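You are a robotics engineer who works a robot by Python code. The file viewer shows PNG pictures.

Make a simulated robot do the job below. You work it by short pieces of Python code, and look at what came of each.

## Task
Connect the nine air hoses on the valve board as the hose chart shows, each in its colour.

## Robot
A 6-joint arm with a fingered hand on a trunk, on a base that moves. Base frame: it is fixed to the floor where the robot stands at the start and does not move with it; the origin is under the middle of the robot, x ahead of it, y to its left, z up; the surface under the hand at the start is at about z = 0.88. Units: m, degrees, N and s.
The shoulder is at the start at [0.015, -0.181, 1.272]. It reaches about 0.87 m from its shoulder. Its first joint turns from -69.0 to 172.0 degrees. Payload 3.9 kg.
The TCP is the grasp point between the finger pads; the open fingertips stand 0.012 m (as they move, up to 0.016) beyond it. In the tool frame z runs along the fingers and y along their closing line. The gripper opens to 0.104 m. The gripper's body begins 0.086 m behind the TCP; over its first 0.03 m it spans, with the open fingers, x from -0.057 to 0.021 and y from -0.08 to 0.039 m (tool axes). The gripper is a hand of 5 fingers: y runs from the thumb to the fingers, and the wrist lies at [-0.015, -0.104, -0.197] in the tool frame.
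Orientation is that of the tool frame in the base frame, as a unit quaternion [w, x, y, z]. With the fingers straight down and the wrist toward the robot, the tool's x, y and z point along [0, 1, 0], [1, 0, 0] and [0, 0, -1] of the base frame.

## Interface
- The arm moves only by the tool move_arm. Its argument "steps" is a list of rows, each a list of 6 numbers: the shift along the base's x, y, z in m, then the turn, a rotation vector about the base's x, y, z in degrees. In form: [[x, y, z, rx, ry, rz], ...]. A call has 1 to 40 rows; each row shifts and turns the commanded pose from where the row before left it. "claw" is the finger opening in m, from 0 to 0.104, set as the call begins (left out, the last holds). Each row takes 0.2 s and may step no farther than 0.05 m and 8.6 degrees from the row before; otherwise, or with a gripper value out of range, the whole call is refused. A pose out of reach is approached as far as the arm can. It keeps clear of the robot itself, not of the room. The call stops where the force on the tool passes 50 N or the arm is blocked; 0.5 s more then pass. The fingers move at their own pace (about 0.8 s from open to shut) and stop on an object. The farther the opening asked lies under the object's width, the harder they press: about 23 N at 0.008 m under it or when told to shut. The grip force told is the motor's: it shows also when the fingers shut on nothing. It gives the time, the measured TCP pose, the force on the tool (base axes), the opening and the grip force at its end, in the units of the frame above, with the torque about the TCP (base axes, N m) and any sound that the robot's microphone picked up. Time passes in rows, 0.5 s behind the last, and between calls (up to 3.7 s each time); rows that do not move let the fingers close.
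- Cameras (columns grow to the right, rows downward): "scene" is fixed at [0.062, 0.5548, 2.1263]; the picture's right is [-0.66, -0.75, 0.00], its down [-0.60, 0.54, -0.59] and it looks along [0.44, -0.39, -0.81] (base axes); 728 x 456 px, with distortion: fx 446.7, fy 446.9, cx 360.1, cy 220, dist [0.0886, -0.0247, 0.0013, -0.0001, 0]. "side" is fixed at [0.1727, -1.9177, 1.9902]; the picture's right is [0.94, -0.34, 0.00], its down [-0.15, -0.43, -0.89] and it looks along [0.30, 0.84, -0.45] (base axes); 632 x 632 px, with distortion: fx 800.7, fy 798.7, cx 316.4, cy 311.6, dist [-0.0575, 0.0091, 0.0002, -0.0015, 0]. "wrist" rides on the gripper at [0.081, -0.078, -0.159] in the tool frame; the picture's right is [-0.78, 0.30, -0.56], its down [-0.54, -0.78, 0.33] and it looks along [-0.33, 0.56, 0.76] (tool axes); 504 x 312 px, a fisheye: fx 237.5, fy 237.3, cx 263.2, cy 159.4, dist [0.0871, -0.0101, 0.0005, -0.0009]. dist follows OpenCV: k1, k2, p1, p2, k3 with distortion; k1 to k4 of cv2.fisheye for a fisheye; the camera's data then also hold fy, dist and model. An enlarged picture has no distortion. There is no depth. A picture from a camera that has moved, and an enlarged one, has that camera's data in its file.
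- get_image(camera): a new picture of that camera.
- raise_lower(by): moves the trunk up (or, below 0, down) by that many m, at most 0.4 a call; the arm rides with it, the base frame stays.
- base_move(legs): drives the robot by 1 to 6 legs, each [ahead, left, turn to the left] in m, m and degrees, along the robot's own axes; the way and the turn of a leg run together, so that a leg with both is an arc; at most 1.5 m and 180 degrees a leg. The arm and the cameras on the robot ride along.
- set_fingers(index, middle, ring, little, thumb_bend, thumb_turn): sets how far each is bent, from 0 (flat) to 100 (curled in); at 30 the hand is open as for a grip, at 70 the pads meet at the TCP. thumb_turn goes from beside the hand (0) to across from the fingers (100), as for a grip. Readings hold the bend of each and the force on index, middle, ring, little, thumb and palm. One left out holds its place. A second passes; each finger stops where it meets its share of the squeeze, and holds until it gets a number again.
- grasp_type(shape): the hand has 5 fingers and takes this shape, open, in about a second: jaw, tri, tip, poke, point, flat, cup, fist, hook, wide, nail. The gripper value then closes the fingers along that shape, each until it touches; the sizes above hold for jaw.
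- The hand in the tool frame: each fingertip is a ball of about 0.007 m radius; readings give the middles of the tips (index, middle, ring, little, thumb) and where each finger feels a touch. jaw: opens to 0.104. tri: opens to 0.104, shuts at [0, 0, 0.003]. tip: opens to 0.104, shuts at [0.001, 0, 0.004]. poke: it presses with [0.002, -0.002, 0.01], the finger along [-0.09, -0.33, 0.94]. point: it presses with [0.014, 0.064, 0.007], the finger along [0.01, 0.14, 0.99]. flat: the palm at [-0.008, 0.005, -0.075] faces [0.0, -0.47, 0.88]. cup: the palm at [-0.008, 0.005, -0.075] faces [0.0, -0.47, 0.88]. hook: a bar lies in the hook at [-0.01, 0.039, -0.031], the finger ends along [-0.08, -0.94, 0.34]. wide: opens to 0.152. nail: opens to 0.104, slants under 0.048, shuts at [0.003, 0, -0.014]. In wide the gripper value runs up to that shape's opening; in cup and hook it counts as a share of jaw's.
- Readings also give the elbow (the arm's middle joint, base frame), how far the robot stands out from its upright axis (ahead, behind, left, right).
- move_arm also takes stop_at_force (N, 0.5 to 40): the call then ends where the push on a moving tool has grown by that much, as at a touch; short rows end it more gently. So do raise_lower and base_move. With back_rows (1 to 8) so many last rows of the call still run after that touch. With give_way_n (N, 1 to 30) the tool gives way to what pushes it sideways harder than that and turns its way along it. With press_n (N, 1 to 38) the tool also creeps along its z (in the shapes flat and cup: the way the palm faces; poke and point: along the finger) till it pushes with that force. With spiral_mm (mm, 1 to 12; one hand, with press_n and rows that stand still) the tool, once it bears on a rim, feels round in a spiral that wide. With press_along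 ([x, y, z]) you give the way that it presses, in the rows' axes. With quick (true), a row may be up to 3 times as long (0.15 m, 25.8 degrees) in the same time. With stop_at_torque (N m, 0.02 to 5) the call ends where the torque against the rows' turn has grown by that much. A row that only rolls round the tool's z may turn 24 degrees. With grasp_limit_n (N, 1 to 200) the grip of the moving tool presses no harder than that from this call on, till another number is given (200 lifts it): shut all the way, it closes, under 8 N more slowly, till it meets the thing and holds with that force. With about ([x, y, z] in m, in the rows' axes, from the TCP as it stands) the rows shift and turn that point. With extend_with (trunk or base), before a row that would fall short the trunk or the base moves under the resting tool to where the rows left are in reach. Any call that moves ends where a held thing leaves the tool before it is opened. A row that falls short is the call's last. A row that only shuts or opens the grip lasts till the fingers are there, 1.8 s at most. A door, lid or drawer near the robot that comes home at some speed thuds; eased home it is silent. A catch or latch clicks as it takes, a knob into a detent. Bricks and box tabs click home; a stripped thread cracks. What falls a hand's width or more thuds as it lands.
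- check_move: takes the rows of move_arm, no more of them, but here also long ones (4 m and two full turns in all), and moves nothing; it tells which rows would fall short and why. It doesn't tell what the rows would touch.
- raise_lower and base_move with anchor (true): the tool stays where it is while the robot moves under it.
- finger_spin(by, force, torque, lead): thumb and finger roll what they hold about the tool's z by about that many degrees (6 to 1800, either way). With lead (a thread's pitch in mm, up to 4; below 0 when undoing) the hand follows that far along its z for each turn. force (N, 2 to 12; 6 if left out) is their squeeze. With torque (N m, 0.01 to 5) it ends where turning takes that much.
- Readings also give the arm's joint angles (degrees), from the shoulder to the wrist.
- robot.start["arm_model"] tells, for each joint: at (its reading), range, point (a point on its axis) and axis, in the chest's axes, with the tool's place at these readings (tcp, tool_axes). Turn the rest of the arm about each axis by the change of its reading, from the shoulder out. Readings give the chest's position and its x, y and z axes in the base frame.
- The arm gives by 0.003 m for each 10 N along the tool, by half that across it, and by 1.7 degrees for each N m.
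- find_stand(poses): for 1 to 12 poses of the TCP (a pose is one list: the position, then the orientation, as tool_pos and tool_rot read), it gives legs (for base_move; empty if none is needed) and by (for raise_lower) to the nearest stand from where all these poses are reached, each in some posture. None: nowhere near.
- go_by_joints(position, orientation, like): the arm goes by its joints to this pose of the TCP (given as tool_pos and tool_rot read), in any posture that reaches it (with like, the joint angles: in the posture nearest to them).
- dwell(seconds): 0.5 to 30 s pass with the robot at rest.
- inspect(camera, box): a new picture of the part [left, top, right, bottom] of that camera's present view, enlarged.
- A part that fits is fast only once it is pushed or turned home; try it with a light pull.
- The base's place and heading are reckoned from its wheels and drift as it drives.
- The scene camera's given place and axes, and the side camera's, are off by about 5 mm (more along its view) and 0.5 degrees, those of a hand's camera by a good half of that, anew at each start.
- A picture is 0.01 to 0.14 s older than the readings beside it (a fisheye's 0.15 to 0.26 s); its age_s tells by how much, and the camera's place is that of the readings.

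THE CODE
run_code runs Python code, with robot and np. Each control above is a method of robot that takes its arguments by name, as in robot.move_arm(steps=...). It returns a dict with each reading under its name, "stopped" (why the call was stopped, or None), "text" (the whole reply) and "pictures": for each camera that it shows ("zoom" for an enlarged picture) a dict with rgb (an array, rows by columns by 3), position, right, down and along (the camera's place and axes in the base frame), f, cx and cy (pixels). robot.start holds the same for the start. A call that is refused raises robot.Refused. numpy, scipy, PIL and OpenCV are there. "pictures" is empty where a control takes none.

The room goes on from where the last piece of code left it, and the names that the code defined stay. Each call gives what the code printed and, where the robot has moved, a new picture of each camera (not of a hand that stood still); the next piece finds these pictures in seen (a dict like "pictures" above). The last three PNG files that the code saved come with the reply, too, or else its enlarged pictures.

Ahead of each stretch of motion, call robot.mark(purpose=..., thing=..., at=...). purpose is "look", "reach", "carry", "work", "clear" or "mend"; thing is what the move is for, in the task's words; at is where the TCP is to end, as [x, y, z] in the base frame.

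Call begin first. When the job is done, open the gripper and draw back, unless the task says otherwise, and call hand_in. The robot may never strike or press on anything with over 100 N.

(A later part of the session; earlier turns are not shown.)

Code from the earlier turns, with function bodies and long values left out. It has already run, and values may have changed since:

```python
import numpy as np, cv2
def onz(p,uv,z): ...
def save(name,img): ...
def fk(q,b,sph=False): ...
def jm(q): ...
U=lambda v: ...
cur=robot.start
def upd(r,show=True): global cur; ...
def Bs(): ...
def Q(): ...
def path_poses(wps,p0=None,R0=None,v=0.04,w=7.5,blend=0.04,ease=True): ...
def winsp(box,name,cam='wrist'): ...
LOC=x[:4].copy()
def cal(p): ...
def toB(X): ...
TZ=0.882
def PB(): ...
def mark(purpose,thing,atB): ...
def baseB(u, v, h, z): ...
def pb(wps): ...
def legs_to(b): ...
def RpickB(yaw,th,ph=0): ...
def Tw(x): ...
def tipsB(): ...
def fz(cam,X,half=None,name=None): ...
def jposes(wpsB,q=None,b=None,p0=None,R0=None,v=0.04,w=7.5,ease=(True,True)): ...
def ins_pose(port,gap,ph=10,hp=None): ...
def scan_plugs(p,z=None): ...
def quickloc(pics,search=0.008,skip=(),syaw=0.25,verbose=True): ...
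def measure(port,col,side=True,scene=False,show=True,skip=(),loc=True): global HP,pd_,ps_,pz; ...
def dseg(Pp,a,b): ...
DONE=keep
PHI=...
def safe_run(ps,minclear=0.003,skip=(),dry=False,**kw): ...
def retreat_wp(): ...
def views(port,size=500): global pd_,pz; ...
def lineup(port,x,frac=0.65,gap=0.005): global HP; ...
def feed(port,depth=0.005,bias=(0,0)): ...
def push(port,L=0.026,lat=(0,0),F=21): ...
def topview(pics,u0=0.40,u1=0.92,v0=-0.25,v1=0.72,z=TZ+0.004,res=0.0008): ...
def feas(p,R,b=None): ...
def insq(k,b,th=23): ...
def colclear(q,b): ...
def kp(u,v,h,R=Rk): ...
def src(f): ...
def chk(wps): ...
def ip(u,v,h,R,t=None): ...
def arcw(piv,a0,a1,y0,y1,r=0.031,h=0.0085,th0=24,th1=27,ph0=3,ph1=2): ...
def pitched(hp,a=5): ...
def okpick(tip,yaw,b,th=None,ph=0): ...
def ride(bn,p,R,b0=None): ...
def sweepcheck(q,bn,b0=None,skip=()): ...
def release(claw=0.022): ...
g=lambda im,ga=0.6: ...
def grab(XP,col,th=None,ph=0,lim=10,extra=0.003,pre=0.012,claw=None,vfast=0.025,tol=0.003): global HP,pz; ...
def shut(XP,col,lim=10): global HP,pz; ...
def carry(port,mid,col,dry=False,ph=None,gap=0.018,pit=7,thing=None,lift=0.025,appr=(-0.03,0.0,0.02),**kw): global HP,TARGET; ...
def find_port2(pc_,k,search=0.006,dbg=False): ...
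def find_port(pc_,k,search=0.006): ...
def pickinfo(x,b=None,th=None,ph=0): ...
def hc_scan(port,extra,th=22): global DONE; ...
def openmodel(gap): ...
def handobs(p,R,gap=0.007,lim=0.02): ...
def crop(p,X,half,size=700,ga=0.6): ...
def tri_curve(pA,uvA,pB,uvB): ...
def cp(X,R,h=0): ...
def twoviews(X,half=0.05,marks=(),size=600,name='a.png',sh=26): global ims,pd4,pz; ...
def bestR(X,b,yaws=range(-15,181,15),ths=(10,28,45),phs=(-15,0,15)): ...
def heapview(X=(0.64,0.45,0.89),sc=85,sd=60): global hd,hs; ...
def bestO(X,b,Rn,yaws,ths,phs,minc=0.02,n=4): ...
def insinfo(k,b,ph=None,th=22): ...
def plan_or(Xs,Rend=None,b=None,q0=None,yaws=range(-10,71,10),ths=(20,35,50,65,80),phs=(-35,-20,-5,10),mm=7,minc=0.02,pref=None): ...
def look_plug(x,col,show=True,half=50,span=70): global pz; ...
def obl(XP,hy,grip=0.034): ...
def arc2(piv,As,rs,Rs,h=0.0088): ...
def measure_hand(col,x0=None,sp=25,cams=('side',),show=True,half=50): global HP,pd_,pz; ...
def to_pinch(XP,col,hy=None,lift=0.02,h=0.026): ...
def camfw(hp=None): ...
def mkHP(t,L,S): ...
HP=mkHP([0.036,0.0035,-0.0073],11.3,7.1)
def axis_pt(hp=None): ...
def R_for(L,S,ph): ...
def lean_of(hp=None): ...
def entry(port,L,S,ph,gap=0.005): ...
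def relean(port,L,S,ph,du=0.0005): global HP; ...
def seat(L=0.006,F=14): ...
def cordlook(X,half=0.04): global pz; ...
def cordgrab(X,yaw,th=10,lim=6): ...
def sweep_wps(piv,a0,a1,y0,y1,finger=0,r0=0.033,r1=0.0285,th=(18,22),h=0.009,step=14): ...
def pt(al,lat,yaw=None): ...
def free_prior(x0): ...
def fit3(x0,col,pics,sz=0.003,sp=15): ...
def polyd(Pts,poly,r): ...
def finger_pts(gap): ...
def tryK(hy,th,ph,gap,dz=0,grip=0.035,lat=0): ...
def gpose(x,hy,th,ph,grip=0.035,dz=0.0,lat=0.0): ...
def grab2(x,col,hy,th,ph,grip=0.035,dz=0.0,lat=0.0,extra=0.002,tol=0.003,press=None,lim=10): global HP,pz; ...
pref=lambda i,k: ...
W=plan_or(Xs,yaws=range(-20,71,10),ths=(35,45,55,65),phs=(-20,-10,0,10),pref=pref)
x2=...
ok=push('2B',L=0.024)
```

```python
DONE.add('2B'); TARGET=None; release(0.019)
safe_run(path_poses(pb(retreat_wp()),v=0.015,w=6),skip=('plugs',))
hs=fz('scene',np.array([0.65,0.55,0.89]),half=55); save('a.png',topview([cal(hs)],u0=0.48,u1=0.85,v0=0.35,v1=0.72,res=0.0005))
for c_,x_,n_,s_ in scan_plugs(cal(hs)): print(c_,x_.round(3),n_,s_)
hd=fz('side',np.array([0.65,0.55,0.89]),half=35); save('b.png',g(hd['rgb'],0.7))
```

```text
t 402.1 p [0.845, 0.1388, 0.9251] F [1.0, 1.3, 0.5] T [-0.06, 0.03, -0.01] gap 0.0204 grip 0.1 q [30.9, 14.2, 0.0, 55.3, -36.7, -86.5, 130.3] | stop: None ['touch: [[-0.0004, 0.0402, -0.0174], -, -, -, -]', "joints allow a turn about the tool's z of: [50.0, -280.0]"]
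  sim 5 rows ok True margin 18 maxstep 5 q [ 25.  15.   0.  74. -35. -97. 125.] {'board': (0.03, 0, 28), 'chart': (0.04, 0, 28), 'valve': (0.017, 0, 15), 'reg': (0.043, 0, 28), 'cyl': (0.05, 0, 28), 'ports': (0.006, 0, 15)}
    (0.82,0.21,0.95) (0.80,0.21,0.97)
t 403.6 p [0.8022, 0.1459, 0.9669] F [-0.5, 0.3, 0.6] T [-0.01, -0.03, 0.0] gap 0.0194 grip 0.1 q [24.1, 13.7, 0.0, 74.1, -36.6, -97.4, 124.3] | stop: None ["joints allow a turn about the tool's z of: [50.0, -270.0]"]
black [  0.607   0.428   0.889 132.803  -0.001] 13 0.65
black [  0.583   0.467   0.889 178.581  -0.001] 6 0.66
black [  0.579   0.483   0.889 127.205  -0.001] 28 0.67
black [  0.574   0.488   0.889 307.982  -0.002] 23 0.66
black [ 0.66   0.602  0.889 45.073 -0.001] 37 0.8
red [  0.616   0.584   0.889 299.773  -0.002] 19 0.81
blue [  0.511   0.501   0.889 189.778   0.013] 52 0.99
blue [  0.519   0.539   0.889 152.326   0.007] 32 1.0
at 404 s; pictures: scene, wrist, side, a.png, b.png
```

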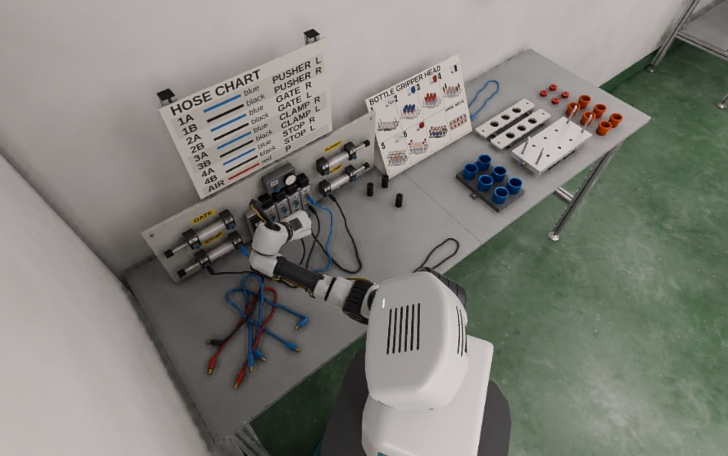

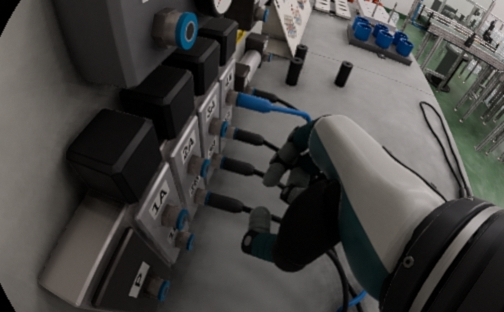

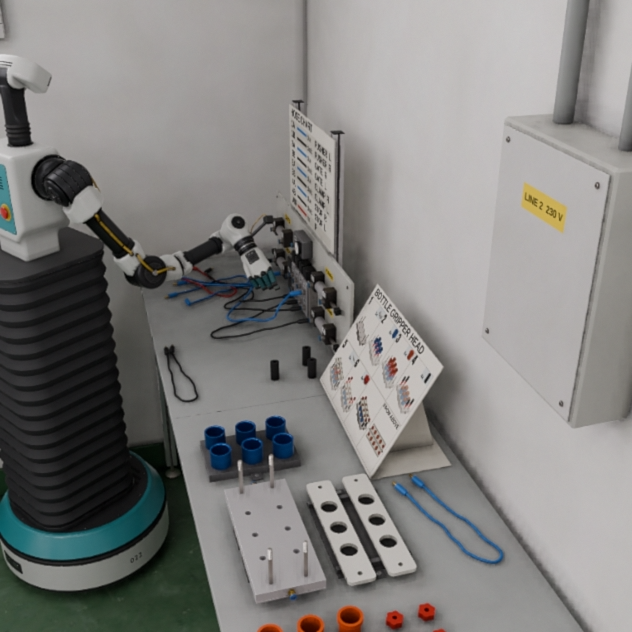

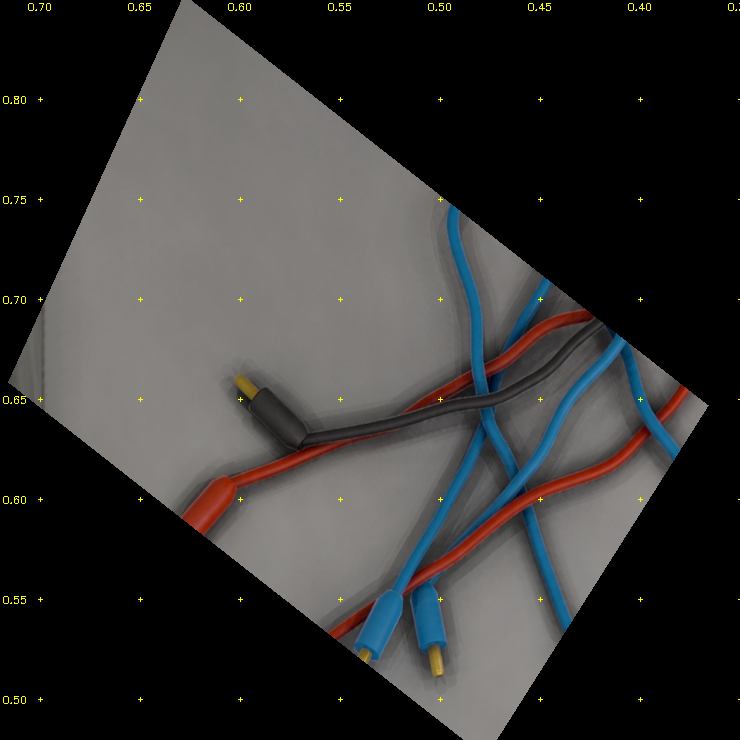

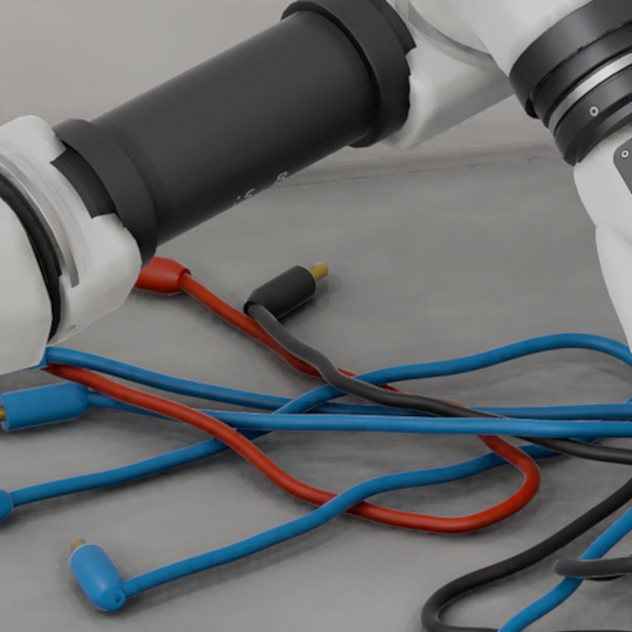

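```python
hsK=fz('scene',np.array([0.625,0.58,0.89]),half=28); hdK=fz('side',np.array([0.625,0.58,0.89]),half=22)
K2,n=fit3([0.66,0.602,0.889,45,0.],'black',[hsK,hdK],0.001,5); print(K2.round(4),n)
sc_=[s for s in scan_plugs(cal(hsK)) if s[0]=='red' and s[2]>25]; print(sc_)
save('a.png',g(hsK['rgb'],0.6)); save('b.png',g(hdK['rgb'],0.6))
for st in [(0.127,0.36,33),(0.127,0.36,43),(0.11,0.355,53),(0.127,0.36,53),(0.12,0.37,60),(0.12,0.40,50),(0.12,0.42,45)]:
    b=baseB(*st,1.346); o=[]
    for hy in (30,45,60):
        for th in (15,28):
            q=feas(*gpose(K2,hy,th,0,0.03),b); o.append(None if q is None else (round(jm(q)),round(colclear(q,b)*1000)))
    print(st,o,insinfo('GATE L',b))
```

```text
[ 0.6608  0.6017  0.8875 45.6222 -0.1149] [41, 25]
[]
(0.127, 0.36, 33) [None, None, None, None, None, None] [(27, 19), (55, 12)]
(0.127, 0.36, 43) [(6, -39), (5, -74), (6, -68), (5, -105), (7, -91), (7, -126)] [(48, 15), (68, 5)]
(0.11, 0.355, 53) [(16, -40), (14, -75), (16, -66), (16, -88), (18, -74), (18, -73)] [(55, 11), (74, 0)]
(0.127, 0.36, 53) [(14, -57), (13, -92), (15, -83), (14, -98), (16, -86), (17, -83)] [(62, 7), None]
(0.12, 0.37, 60) [(16, -44), (21, -60), (23, -45), (22, -51), (25, -34), (25, -32)] [(71, 3), None]
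(0.12, 0.4, 50) [(15, -73), (13, -102), (15, -89), (15, -93), (17, -80), (18, -76)] [(64, 8), None]
(0.12, 0.42, 45) [(12, -79), (10, -115), (12, -106), (12, -110), (14, -99), (15, -93)] [(62, 10), (80, 1)]
at 404 s; pictures: a.png, b.png
```

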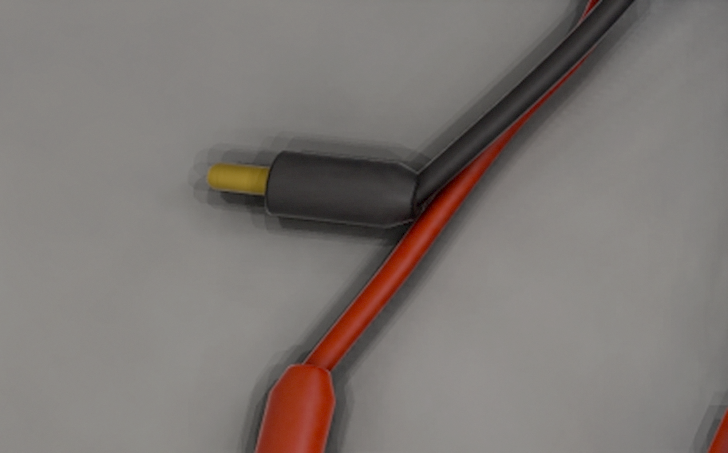

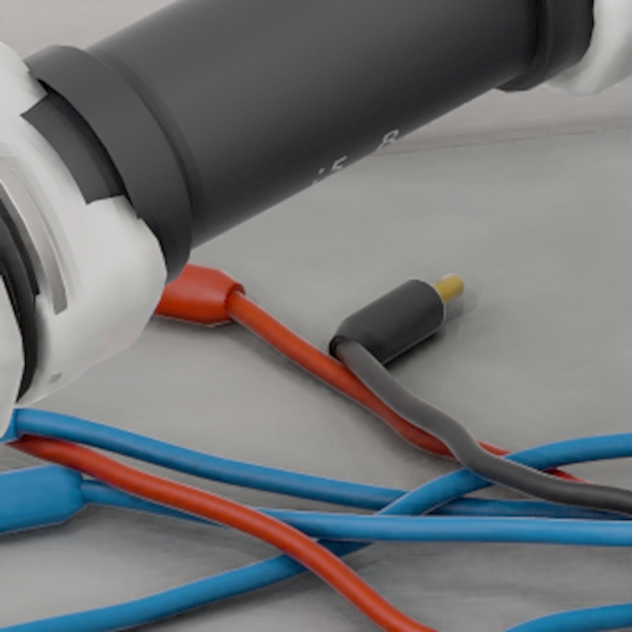

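```python
C1=np.array([0.474,0.412,0.889,202,0]); C2=np.array([0.536,0.387,0.889,96,0]); B1=np.array([0.511,0.501,0.889,189.5,0]); B2=np.array([0.519,0.539,0.889,152,0])
def pk(x,hy,b,th=28,ph=0,grip=0.035):
    q=feas(*gpose(x,hy,th,ph,grip),b); return None if q is None else (round(jm(q)),round(colclear(q,b)*1000),round(q[3]))
for u in (0.04,0.08,0.12):
  for v in (0.26,0.31,0.36):
    for h in (45,55,65,75):
        b=baseB(u,v,h,1.346); a=pk(K2,35,b,18,0,0.03)
        if a is None or a[1]<-35 or a[0]<8: continue
        print((u,v,h),a,insinfo('GATE L',b),'C1',pk(C1,195,b),'C2',pk(C2,100,b))
```

```text
(0.04, 0.26, 65) (29, 46, 42) [None, (43, 14)] C1 (40, 170, 88) C2 (21, 148, 112)
(0.04, 0.26, 75) (24, 54, 56) [None, (59, 6)] C1 (42, 245, 91) C2 None
(0.04, 0.31, 45) (13, 52, 27) [None, None] C1 (15, 75, 78) C2 (31, 87, 113)
(0.04, 0.31, 55) (22, 24, 45) [None, (42, 16)] C1 (27, 136, 87) C2 (28, 131, 113)
(0.04, 0.31, 65) (26, 26, 58) [(18, 16), (58, 8)] C1 (48, 206, 92) C2 (3, 194, 107)
(0.04, 0.31, 75) (20, 59, 70) [(44, 17), (72, 3)] C1 (22, 282, 90) C2 None
(0.04, 0.36, 45) (16, 6, 47) [None, (40, 19)] C1 (17, 103, 83) C2 (31, 126, 113)
(0.04, 0.36, 55) (25, -1, 60) [None, (56, 10)] C1 (33, 169, 90) C2 (13, 201, 107)
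(0.04, 0.36, 65) (23, 28, 71) [(42, 19), (70, 4)] C1 (41, 245, 93) C2 None
(0.04, 0.36, 75) (17, 75, 81) [(59, 13), (85, 6)] C1 None C2 None
(0.08, 0.26, 55) (16, 35, 36) [None, (43, 13)] C1 (26, 98, 91) C2 (27, 68, 117)
(0.08, 0.26, 65) (25, 19, 51) [(29, 21), (59, 5)] C1 (44, 169, 98) C2 (21, 105, 116)
(0.08, 0.26, 75) (20, 33, 64) [(49, 12), None] C1 (36, 253, 100) C2 (2, 156, 114)
(0.08, 0.31, 45) (10, 17, 40) [None, (42, 15)] C1 (16, 67, 89) C2 (26, 66, 118)
(0.08, 0.31, 55) (18, -8, 54) [(28, 23), (58, 7)] C1 (31, 134, 96) C2 (25, 94, 117)
(0.08, 0.31, 65) (23, -1, 66) [(49, 13), (71, 0)] C1 (43, 212, 101) C2 (6, 159, 113)
(0.08, 0.31, 75) (16, 40, 76) [(64, 7), None] C1 (14, 295, 98) C2 None
(0.08, 0.36, 45) (12, -27, 56) [(25, 23), (56, 10)] C1 (19, 101, 94) C2 (26, 92, 118)
(0.08, 0.36, 55) (21, -34, 67) [(47, 16), (70, 3)] C1 (39, 173, 99) C2 (11, 162, 112)
(0.08, 0.36, 65) (20, 3, 77) [(62, 8), None] C1 (33, 258, 102) C2 None
(0.08, 0.36, 75) (14, 56, 86) [(77, 8), None] C1 None C2 None
(0.12, 0.26, 55) (12, 7, 45) [(31, 19), (57, 5)] C1 (27, 88, 100) C2 (23, 29, 121)
(0.12, 0.26, 65) (21, -10, 58) [(51, 9), None] C1 (38, 163, 106) C2 (20, 60, 121)
(0.12, 0.26, 75) (16, 10, 69) [(65, 3), None] C1 (31, 236, 108) C2 (6, 105, 119)
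(0.12, 0.31, 65) (20, -31, 71) [(65, 4), None] C1 (35, 212, 109) C2 (7, 110, 118)
(0.12, 0.31, 75) (13, 18, 81) [(79, 0), None] C1 None C2 None
(0.12, 0.36, 65) (18, -25, 82) [(76, 1), None] C1 (27, 233, 110) C2 None
(0.12, 0.36, 75) (11, 33, 91) [None, None] C1 None C2 None
at 404 s; pictures: none, as the robot has not moved
```

```python
A_,B_=cal(hsK),cal(hdK)
Kc=tri_curve(A_,[(425,190),(470,145),(520,105),(570,60),(615,10)],B_,[(338,345),(365,370),(395,398),(430,415),(460,440),(485,470),(540,488),(620,500)])
Rc=tri_curve(A_,[(320,360),(360,305),(400,260),(440,212),(490,155)],B_,[(235,298),(280,330),(330,368),(380,410),(430,442),(470,445)])
print(Kc.round(4),Rc.round(4))
r0=onz(A_,(308,370),0.889); r1=onz(A_,(290,450),0.889); print(r0,r1); r1=r0+U(r1-r0)*0.035; r0=r0+U(r1-r0)*0.005
K2[2]=0.889
def tryK2(hy,th,ph,gap,grip,dz=0,lat=0):
    p,R=gpose(K2,hy,th,ph,grip,dz,lat); H,r=finger_pts(gap); 
    H=np.vstack([H,[[-0.0144,0.03,-0.032]]]); r=np.r_[r,0.009]; W=H@R.T+p
    return [round(float(v.min())*1000,1) for v in (dseg(W,r0,r1)-0.007-r,polyd(W,Rc,0.003)-r,polyd(W,Kc,0.003)-r,W[:,2]-r-TZ)]
for grip in (0.028,0.032):
  for hy in (25,35,45):
    for th in (15,22):
        print(grip,hy,th,[tryK2(hy,th,ph,0.021,grip,0.001) for ph in (0,4)])
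```

```text
[[0.6268 0.5662 0.8911 0.0002]
 [0.6292 0.5535 0.8921 0.    ]
 [0.6281 0.5405 0.8971 0.    ]
 [0.6296 0.5269 0.8989 0.    ]
 [0.6339 0.5134 0.8985 0.    ]] [[0.6078 0.602  0.8902 0.0004]
 [0.613  0.5895 0.8899 0.    ]
 [0.6164 0.5779 0.8903 0.    ]
 [0.621  0.566  0.8895 0.    ]
 [0.6264 0.5512 0.8882 0.    ]]
[0.6076 0.605  0.889 ] [0.5944 0.6161 0.889 ]
0.028 25 15 [[5.4, 3.0, -1.9, 0.1], [6.5, 2.5, -3.0, -1.2]]
0.028 25 22 [[4.5, 0.6, -4.6, 0.1], [5.6, 0.1, -5.4, -1.1]]
0.028 35 15 [[-0.8, 2.7, -0.3, 0.1], [0.9, 2.1, -0.8, -1.2]]
0.028 35 22 [[-1.7, -0.4, -2.7, 0.1], [0.1, -0.9, -3.2, -1.1]]
0.028 45 15 [[-5.5, -2.6, -1.8, 0.1], [-3.1, -0.7, -2.8, -1.2]]
0.028 45 22 [[-6.2, -3.4, -4.6, 0.1], [-3.7, -2.2, -5.4, -1.1]]
0.032 25 15 [[2.0, 1.2, -4.4, 0.1], [3.4, 0.7, -5.7, -1.2]]
0.032 25 22 [[1.1, -1.1, -7.2, 0.1], [2.5, -1.7, -8.2, -1.1]]
0.032 35 15 [[-3.7, -0.4, -2.0, 0.1], [-1.6, 1.2, -2.6, -1.2]]
0.032 35 22 [[-4.5, -1.3, -4.3, 0.1], [-2.4, -0.3, -5.0, -1.1]]
0.032 45 15 [[-6.9, -5.0, -1.1, 0.1], [-4.3, -2.5, -2.2, -1.2]]
0.032 45 22 [[-7.3, -5.5, -3.1, 0.1], [-4.6, -3.1, -3.7, -1.1]]
at 404 s; pictures: none, as the robot has not moved
```

```python
bn=baseB(0.08,0.33,55,1.346); print(sweepcheck(Q(),bn),legs_to(bn),cur['stands out'])
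print(pk(K2,32,bn,17,2,0.030),insinfo('GATE L',bn),insinfo('GATE L',bn,ph=5),insinfo('GATE L',bn,ph=0,th=26))
p_=fk(Q(),bn)[1]; print(toB(p_))
```

```text
{'ports': 0.045, 'plugs': 0.041} [[-0.054813332879172984, 0.010156946329524895, 21.94788963321045]] [0.511, 0.322, 0.284, 0.527]
(20, -13, 59) [(37, 19), (63, 5)] [None, (52, 6)] [None, (49, 8)]
[0.7477 0.4465 0.9636]
at 404 s; pictures: none, as the robot has not moved
```

```python
pK,RK=gpose(K2,32,17,2,0.030,0.001)
mark('reach','other end of the black hose from 2B',pK)
upd(robot.base_move(legs=legs_to(bn)))
pl=winsp([60,0,260,312],'loc'); quickloc([pl],search=0.012,skip=DONE); print(toB([Bs()[0],Bs()[1],0]),Bs()[2]+LOC[2]); save('o1.png',g(pl['rgb'],0.7))
```

```text
t 405.3 p [0.7839, 0.3706, 0.9642] F [0.2, -0.3, -0.2] T [0.0, 0.02, -0.02] gap 0.0194 grip 0.1 q [24.1, 13.8, 0.0, 74.0, -36.6, -97.4, 124.3] | stop: None []
loc shift [-1.8  3.6 -0.3] 0.28 [('GATE L', np.float64(0.3)), ('GATE R', np.float64(0.4)), ('1B', np.float64(0.7)), ('2A', np.float64(0.2)), ('3A', np.float64(0.5))]
[0.0823 0.3295 0.0032] 54.23050685456917
at 405 s; pictures: scene, wrist, side, o1.png
```

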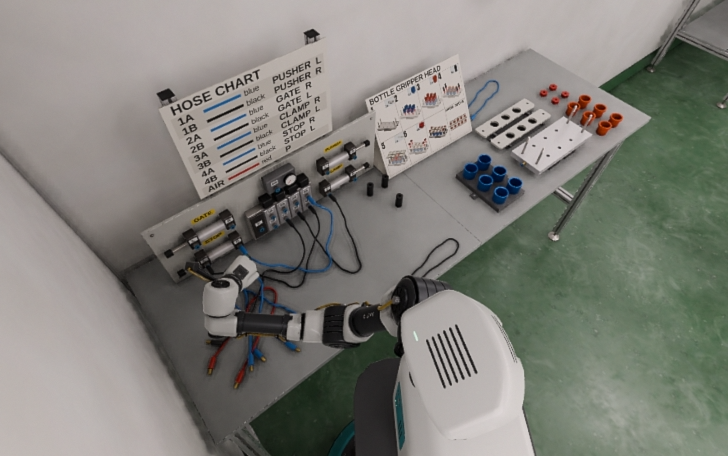

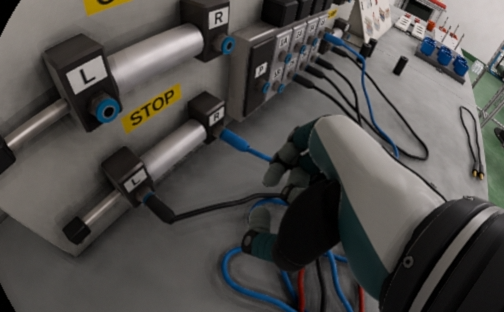

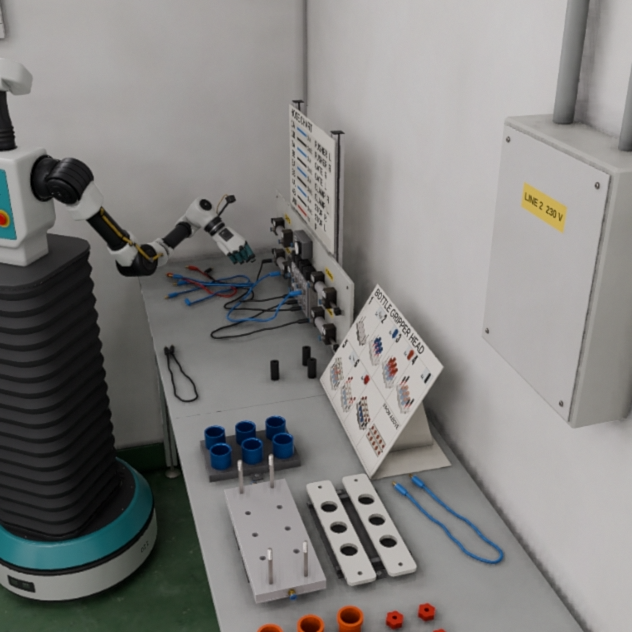

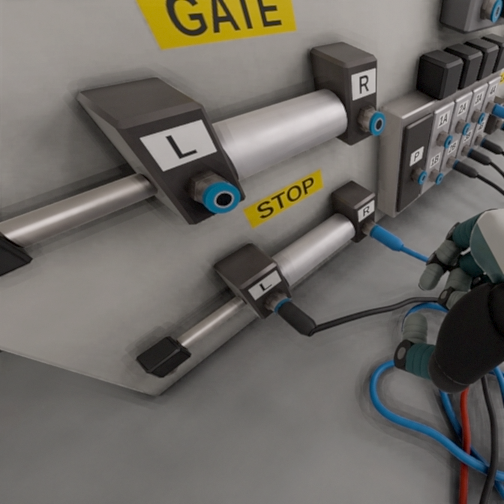

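```python
w=[(pK+[0.02,-0.02,0.06],RK),(pK+[0,0,0.028],RK)]
if safe_run(jposes(w),claw=0.021):
    XP=look_plug(K2,'black'); print(XP)
```

```text
sim 7 rows ok True margin 18 maxstep 4 q [ 29.  -5.   0.  64. -42. -93. 118.] {'table': (0.035, 6, 15), 'wall': (0.015, 6, 33)}
    (0.75,0.45,0.96) (0.69,0.54,0.95) (0.64,0.58,0.90)
t 407.2 p [0.6804, 0.521, 0.9035] F [0.3, -0.6, -0.2] T [-0.01, -0.05, 0.0] gap 0.0206 grip 0.0 q [28.6, -4.6, 0.0, 64.1, -42.3, -93.4, 118.3] | stop: None ["joints allow a turn about the tool's z of: [60.0, -280.0]"]
plug [ 0.6599  0.6     0.889  43.9777  0.0136] [41] moved [-0.8 -1.7 -0. ] -1.6 True
[ 0.6599  0.6     0.889  43.9777  0.0136]
at 407 s; pictures: scene, wrist, side, o1.png
```

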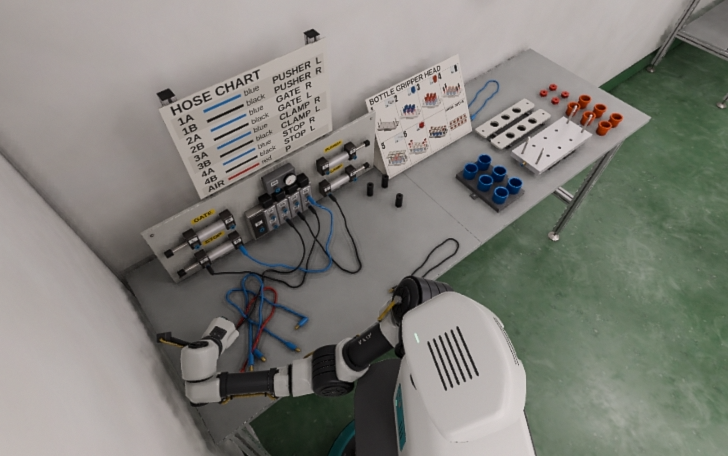

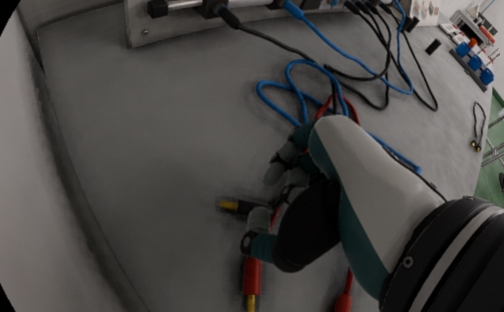

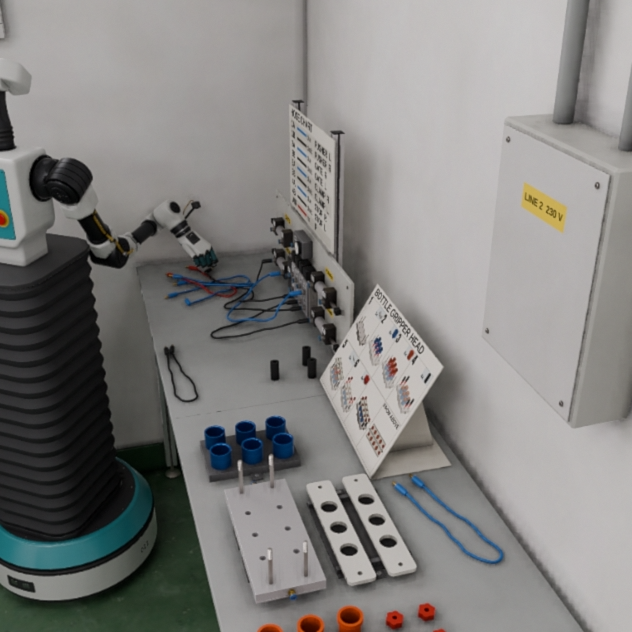

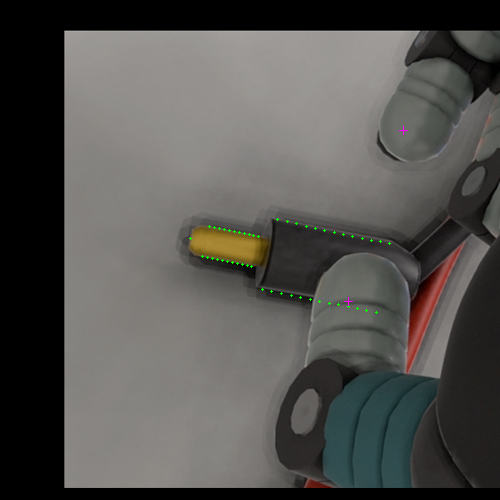

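```python
grab2(XP,'black',32,17,2,grip=0.031,dz=0.0,extra=0.003,tol=0.0035,press=2); print(camfw(), tipsB()[[0,4]].round(4))
```

```text
t 409.3 p [0.6774, 0.5212, 0.8739] F [-0.2, 0.5, 0.9] T [-0.01, 0.02, -0.01] gap 0.0208 grip 0.0 q [28.3, -4.7, 0.0, 58.7, -42.7, -89.4, 122.0] | stop: stopped in row 4: the force on the tool changed by as much as was asked; the commanded pose now lies on the row's line, as far along as the tool got ['touch: [[-0.0035, 0.0203, -0.0077], -, -, -, -]', "joints allow a turn about the tool's z of: [60.0, -280.0]", "stopped in row 4: the force on the tool changed by as much as was asked; the commanded pose now lies on the row's line, as far along as the tool got"]
  down: err [-0.9  0.5  2.6] tips z [0.8915 0.8924] [array([0.6447, 0.5599, 0.8829]), None, None, None, None]
t 411.6 p [0.677, 0.5212, 0.8735] F [0.7, -0.4, 2.0] T [-0.01, 0.02, 0.02] gap 0.0075 grip 9.8 q [28.2, -4.7, 0.0, 58.6, -42.8, -89.3, 122.1] | stop: None ['mean force: [0.28, -0.82, 2.25]', 'touch: [[0.0025, 0.0071, -0.0134], -, -, -, [0.0035, -0.0079, -0.0149]]', "joints allow a turn about the tool's z of: [60.0, -280.0]"]
  closed [array([0.6409, 0.573 , 0.8901]), None, None, None, array([0.6335, 0.586 , 0.8922])] [9.9, 0.1, 0.0, 0.0, 8.1, 0.0]
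in hand: tip [ 0.0285 -0.0045 -0.0042] lean 20.9 skew -7.0 grip@27.7 mm, axis beyond contacts 0.2 mm, lateral -0.7
2.5 [[0.6437 0.5704 0.8899]
 [0.6307 0.5901 0.8923]]
at 412 s; pictures: scene, wrist, side, o1.png
```

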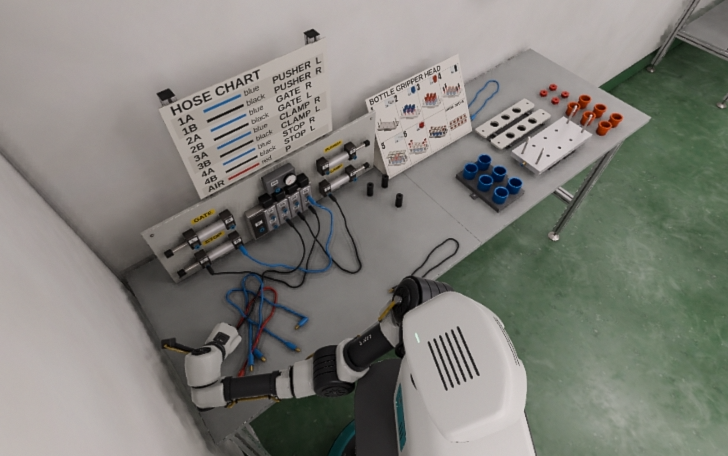

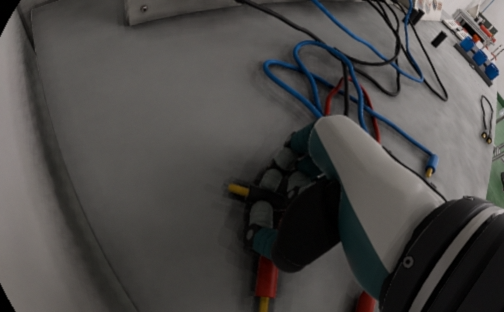

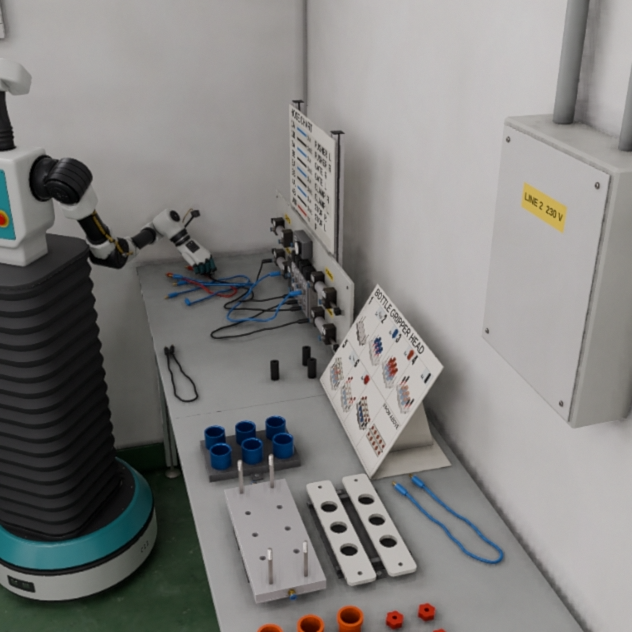

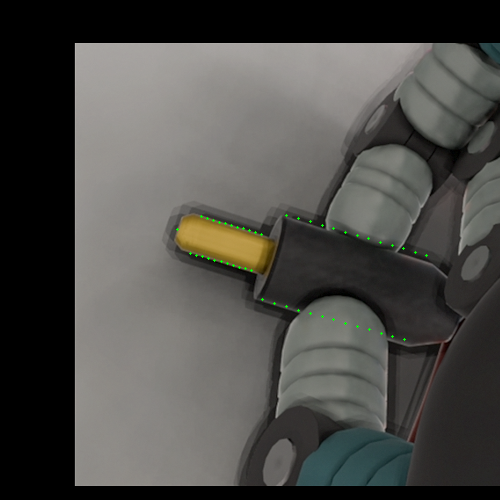

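```python
measure_hand('black'); print(camfw())
```

```text
in hand: tip [ 0.0283 -0.0043 -0.0037] lean 20.2 skew -7.6 grip@27.6 mm, axis beyond contacts 1.1 mm, lateral -0.2
[ 0.6582  0.5972  0.8886 39.6264 -2.9938] [38, 0]
5.3
at 412 s; pictures: o1.png
```

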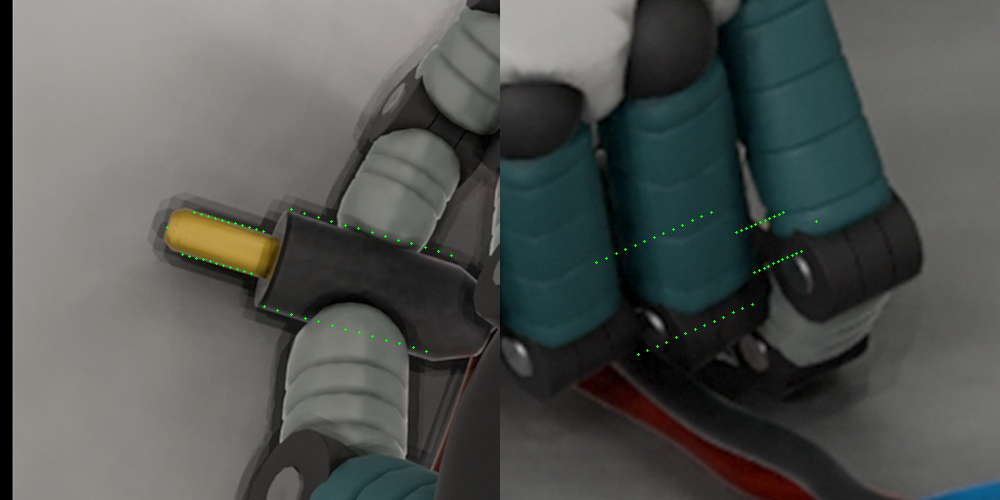

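```python
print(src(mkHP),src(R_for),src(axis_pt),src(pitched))
TARGET='GATE L'
for L in (8,13,18,24):
    hp=pitched(HP,20.2-L)
    for ph in (10,20,30):
        o=[]
        for gap in (0.03,-0.021):
            p_,R_=ins_pose('GATE L',gap,ph,hp=hp); q=feas(p_,R_)
            o.append(None if q is None else (round(q[3]),round(jm(q))))
        print(L,ph,o,handobs(p_,R_,0.007,0.012))
TARGET=None
```

```text
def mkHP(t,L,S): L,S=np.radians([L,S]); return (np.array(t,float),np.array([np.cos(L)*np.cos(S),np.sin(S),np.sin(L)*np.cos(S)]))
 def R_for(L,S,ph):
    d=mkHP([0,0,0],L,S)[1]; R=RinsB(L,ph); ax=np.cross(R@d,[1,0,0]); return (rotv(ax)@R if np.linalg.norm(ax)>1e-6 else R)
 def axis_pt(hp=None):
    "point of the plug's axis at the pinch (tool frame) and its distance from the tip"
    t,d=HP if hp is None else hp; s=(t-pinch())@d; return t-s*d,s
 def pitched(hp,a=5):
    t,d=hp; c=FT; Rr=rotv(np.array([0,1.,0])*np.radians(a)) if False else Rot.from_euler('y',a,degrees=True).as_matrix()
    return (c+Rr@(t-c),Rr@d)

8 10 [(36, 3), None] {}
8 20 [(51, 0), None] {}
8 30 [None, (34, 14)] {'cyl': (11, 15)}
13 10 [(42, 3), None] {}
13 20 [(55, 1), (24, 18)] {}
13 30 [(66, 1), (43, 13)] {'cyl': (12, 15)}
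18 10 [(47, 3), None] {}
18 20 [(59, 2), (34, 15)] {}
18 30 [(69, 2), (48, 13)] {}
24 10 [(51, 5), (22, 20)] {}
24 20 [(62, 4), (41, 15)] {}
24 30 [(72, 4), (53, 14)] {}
at 412 s; pictures: none, as the robot has not moved
```

```python
PHI['GATE L']=24
mid=[cp(np.array([0.70,0.555,0.985]),RpickB(25,25,8))]
carry('GATE L',mid,'black',dry=True,pit=6,appr=(-0.02,0.008,0.0)); print(robot.start['arm_model'][5] if isinstance(robot.start['arm_model'],list) else [j['range'] for j in robot.start['arm_model']['joints']])
```

```text
Traceback (most recent call last):
  File "code262", line 3, in <module>
    carry('GATE L',mid,'black',dry=True,pit=6,appr=(-0.02,0.008,0.0)); print(robot.start['arm_model'][5] if isinstance(robot.start['arm_model'],list) else [j['range'] for j in robot.start['arm_model']['joints']])
    ~~~~~^^^^^^^^^^^^^^^^^^^^^^^^^^^^^^^^^^^^^^^^^^^^^^^^^^^^^^^^^^^^
  File "code131", line 7, in carry
    ps=jposes(w); mark('carry',thing or '%s hose end to port %s'%(col,port),p)
  File "code57", line 14, in jposes
    Rl=Rl if R is None else R; qs.append(keyq(Rl,p,b,qs[-1]))
                                         ~~~~^^^^^^^^^^^^^^^
  File "code57", line 7, in keyq
    if not ok: raise RuntimeError('no IK at %s'%toB(p))
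               ^^^^^^^^^^^^^^^^^^^^^^^^^^^^^^^^^^^^^^^^
RuntimeError: no IK at [0.7749 0.5028 1.0374]
at 412 s; pictures: none, as the robot has not moved
```

```python
TARGET='GATE L'; hp=pitched(HP,6)
print(robot.start['arm_model'].keys() if isinstance(robot.start['arm_model'],dict) else '')
for st in [(0.0823,0.3295,54.2),(0.10,0.35,46),(0.11,0.36,42),(0.125,0.37,38)]:
    b=baseB(*st,1.346)
    for ph in (12,18,24):
        o=[]
        for gap in (0.04,0.018,-0.021):
            p_,R_=ins_pose('GATE L',gap,ph,hp=hp); q=feas(p_,R_,b)
            o.append(None if q is None else (round(q[3]),round(jm(q))))
        print(st,ph,o,None if q is None else q.round(0))
TARGET=None
```

```text
dict_keys(['at', 'range', 'point', 'axis', 'slides', 'tcp', 'tool_axes'])
(0.0823, 0.3295, 54.2) 12 [(50, 0), (40, 6), None] None
(0.0823, 0.3295, 54.2) 18 [None, (49, 4), (21, 19)] [ 69.  20.   0.  21. -13. -96. 138.]
(0.0823, 0.3295, 54.2) 24 [None, (56, 3), (35, 15)] [  62.   22.    0.   35.   -6. -100.  137.]
(0.1, 0.35, 46) 12 [(50, 1), (40, 6), None] None
(0.1, 0.35, 46) 18 [(57, 0), (48, 5), (23, 18)] [ 68.  12.   0.  23. -16. -97. 137.]
(0.1, 0.35, 46) 24 [None, (55, 4), (36, 14)] [  63.   13.    0.   36.  -10. -101.  136.]
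(0.11, 0.36, 42) 12 [(50, 1), (41, 6), None] None
(0.11, 0.36, 42) 18 [(57, 1), (49, 5), (25, 17)] [ 68.   7.   0.  25. -18. -98. 137.]
(0.11, 0.36, 42) 24 [(63, 0), (56, 4), (36, 14)] [  63.    9.    0.   36.  -12. -101.  136.]
(0.125, 0.37, 38) 12 [(52, 1), (44, 5), None] None
(0.125, 0.37, 38) 18 [(59, 0), (51, 4), (31, 14)] [  65.    3.    0.   31.  -20. -101.  136.]
(0.125, 0.37, 38) 24 [None, (57, 3), (40, 12)] [  61.    5.    0.   40.  -14. -103.  135.]
at 412 s; pictures: none, as the robot has not moved
```

```python
print(cur['trunk travel left (down, up)'])
PHI['GATE L']=22
mid=[cp(np.array([0.70,0.555,0.965]),RpickB(25,25,8)),cp(np.array([0.765,0.51,1.02]),RpickB(10,24,17))]
carry('GATE L',mid,'black',dry=True,pit=6,gap=0.015,appr=(-0.008,0.002,-0.008))
```

```text
[-0.449, 0.008]
final q [  64.   21.    0.   31.   -8. -100.  137.]
  sim 10 rows ok True margin 4 maxstep 7 q [  53.   21.    0.   52.   -5. -111.  139.] {'chart': (0.056, 9, 28), 'cyl': (0.047, 9, 15), 'wall': (0.016, 0, 33)}
    (0.64,0.58,0.90) (0.72,0.55,0.96) (0.78,0.51,1.02) (0.80,0.49,1.04)
NOT RUN True {} every row is in reach
at 412 s; pictures: scene, wrist, side
```

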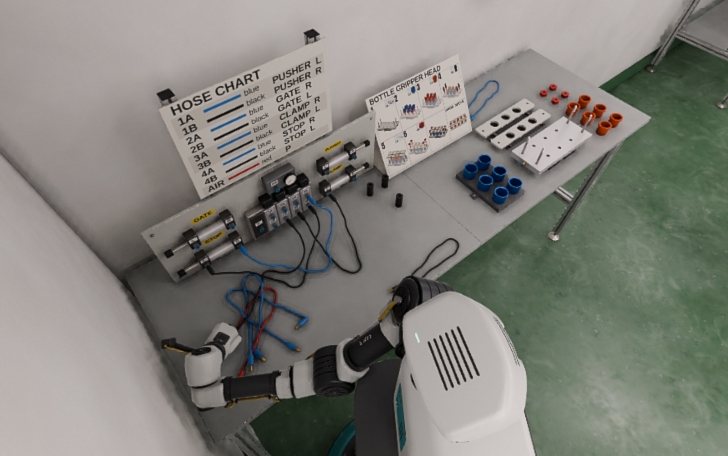

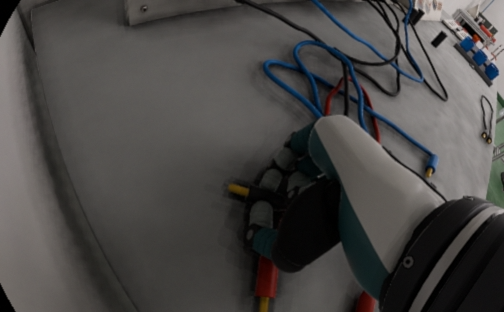

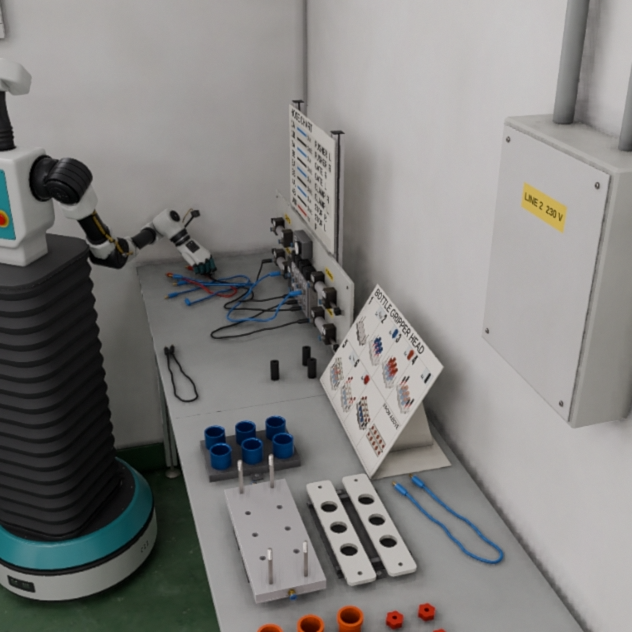

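```python
if carry('GATE L',mid,'black',pit=6,gap=0.015,appr=(-0.008,0.002,-0.008)):
    x2=measure('GATE L','black'); print(camfw())
```

```text
final q [  64.   21.    0.   31.   -8. -100.  137.]
  sim 10 rows ok True margin 4 maxstep 7 q [  53.   21.    0.   52.   -5. -111.  139.] {'chart': (0.056, 9, 28), 'cyl': (0.047, 9, 15), 'wall': (0.016, 0, 33)}
    (0.64,0.58,0.90) (0.72,0.55,0.96) (0.78,0.51,1.02) (0.80,0.49,1.04)
t 414.2 p [0.8306, 0.4239, 1.0326] F [0.8, 0.4, -0.4] T [0.04, 0.03, 0.01] gap 0.0074 grip 5.0 q [52.5, 20.1, 0.0, 51.6, -5.7, -110.6, 139.7] | stop: None ['touch: [[0.0029, 0.0054, -0.0147], -, -, -, [0.0028, -0.0079, -0.0148]]', "joints allow a turn about the tool's z of: [30.0, -250.0]"]
loc shift [ 1.3  0.5 -2.4] 0.07 [('GATE L', np.float64(0.1)), ('GATE L', np.float64(0.4)), ('GATE R', np.float64(0.1)), ('P', np.float64(0.2)), ('1B', np.float64(0.9))]
tri [ 0.2 -0.1  1. ] 0.6
in hand: tip [ 0.0279 -0.0049 -0.0059] lean 15.4 skew -7.8 grip@26.8 mm, axis beyond contacts 1.9 mm, lateral -0.0
tip-port mm [-13.3   3.   -4.4] yaw 0.7 pitch -1.1 [37, 29]
20.2
at 414 s; pictures: scene, wrist, side, o1.png
```

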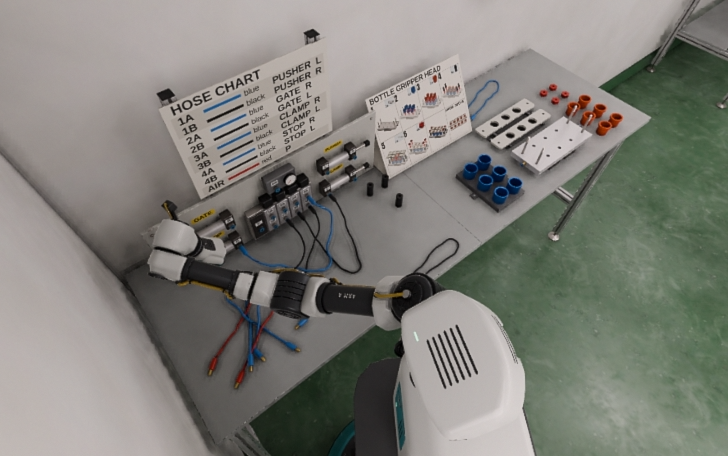

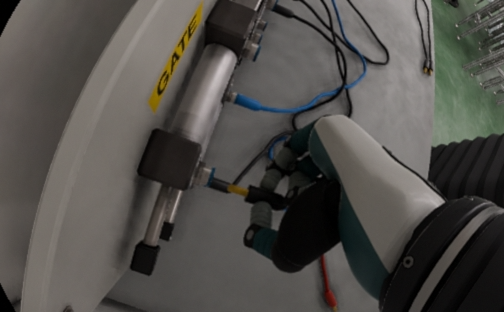

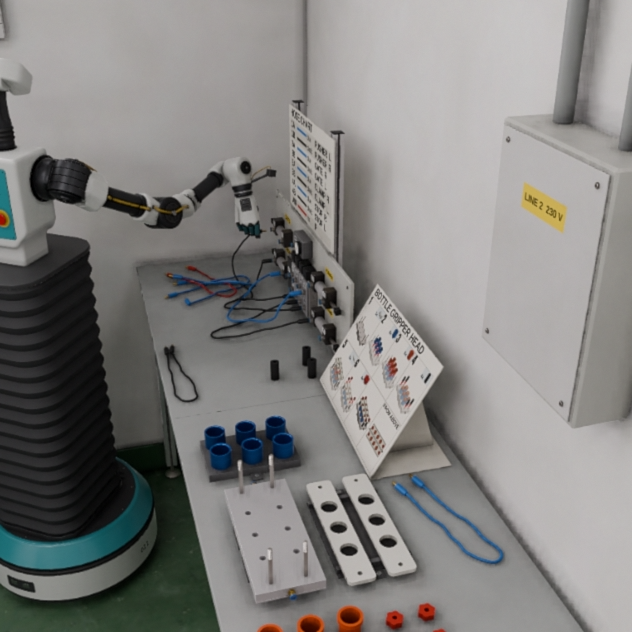

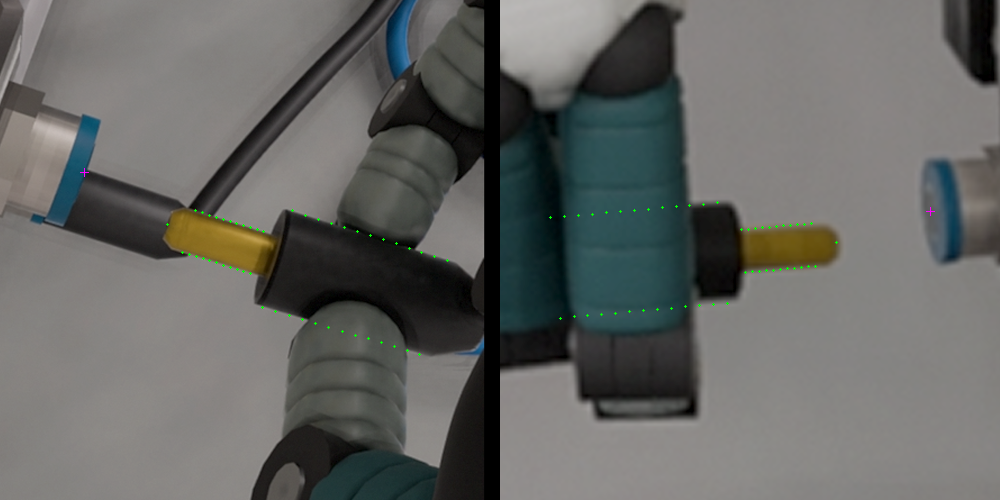

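```python
print(cur['finger forces'])
mark('work','push the black hose end into GATE L',PB()+[0.033,0,0])
if lineup('GATE L',x2):
    feed('GATE L'); views('GATE L')
```

```text
[5.1, 0.0, 0.0, 0.1, 5.1, 0.0]
  sim 8 rows ok True margin 5 maxstep 4 q [ 65.  21.   0.  29.  -9. -98. 138.] {'board': (0.036, 7, 15), 'chart': (0.046, 5, 28), 'cyl': (0.008, 7, 15), 'ports': (0.049, 7, 16)}
t 415.0 p [0.8375, 0.4187, 1.037] F [-0.1, 0.2, -0.4] T [0.03, -0.02, 0.02] gap 0.0074 grip 4.6 q [53.6, 20.7, 0.0, 49.8, -6.0, -109.4, 139.6] | stop: None ['touch: [[0.0026, 0.0052, -0.0135], -, -, -, [0.0031, -0.0086, -0.0147]]', "joints allow a turn about the tool's z of: [30.0, -250.0]"]
  off [-6.2 -1.8  0.4]
t 416.3 p [0.8487, 0.419, 1.0357] F [-3.2, -1.2, 0.8] T [-0.01, -0.04, -0.02] gap 0.0075 grip 8.0 q [56.7, 20.7, 0.0, 43.7, -6.9, -106.1, 139.2] | stop: None ['touch: [[0.0026, 0.0048, -0.0134], -, -, -, [0.0034, -0.0078, -0.0149]]', "joints allow a turn about the tool's z of: [20.0, -240.0]"]
  fed [ 4.9 -0.6 -0.9] F [-3.1 -1.5  0.8] [5.5, 0.0, 0.1, 0.0, 5.0, 0.1]
at 416 s; pictures: scene, wrist, side, o1.png
```

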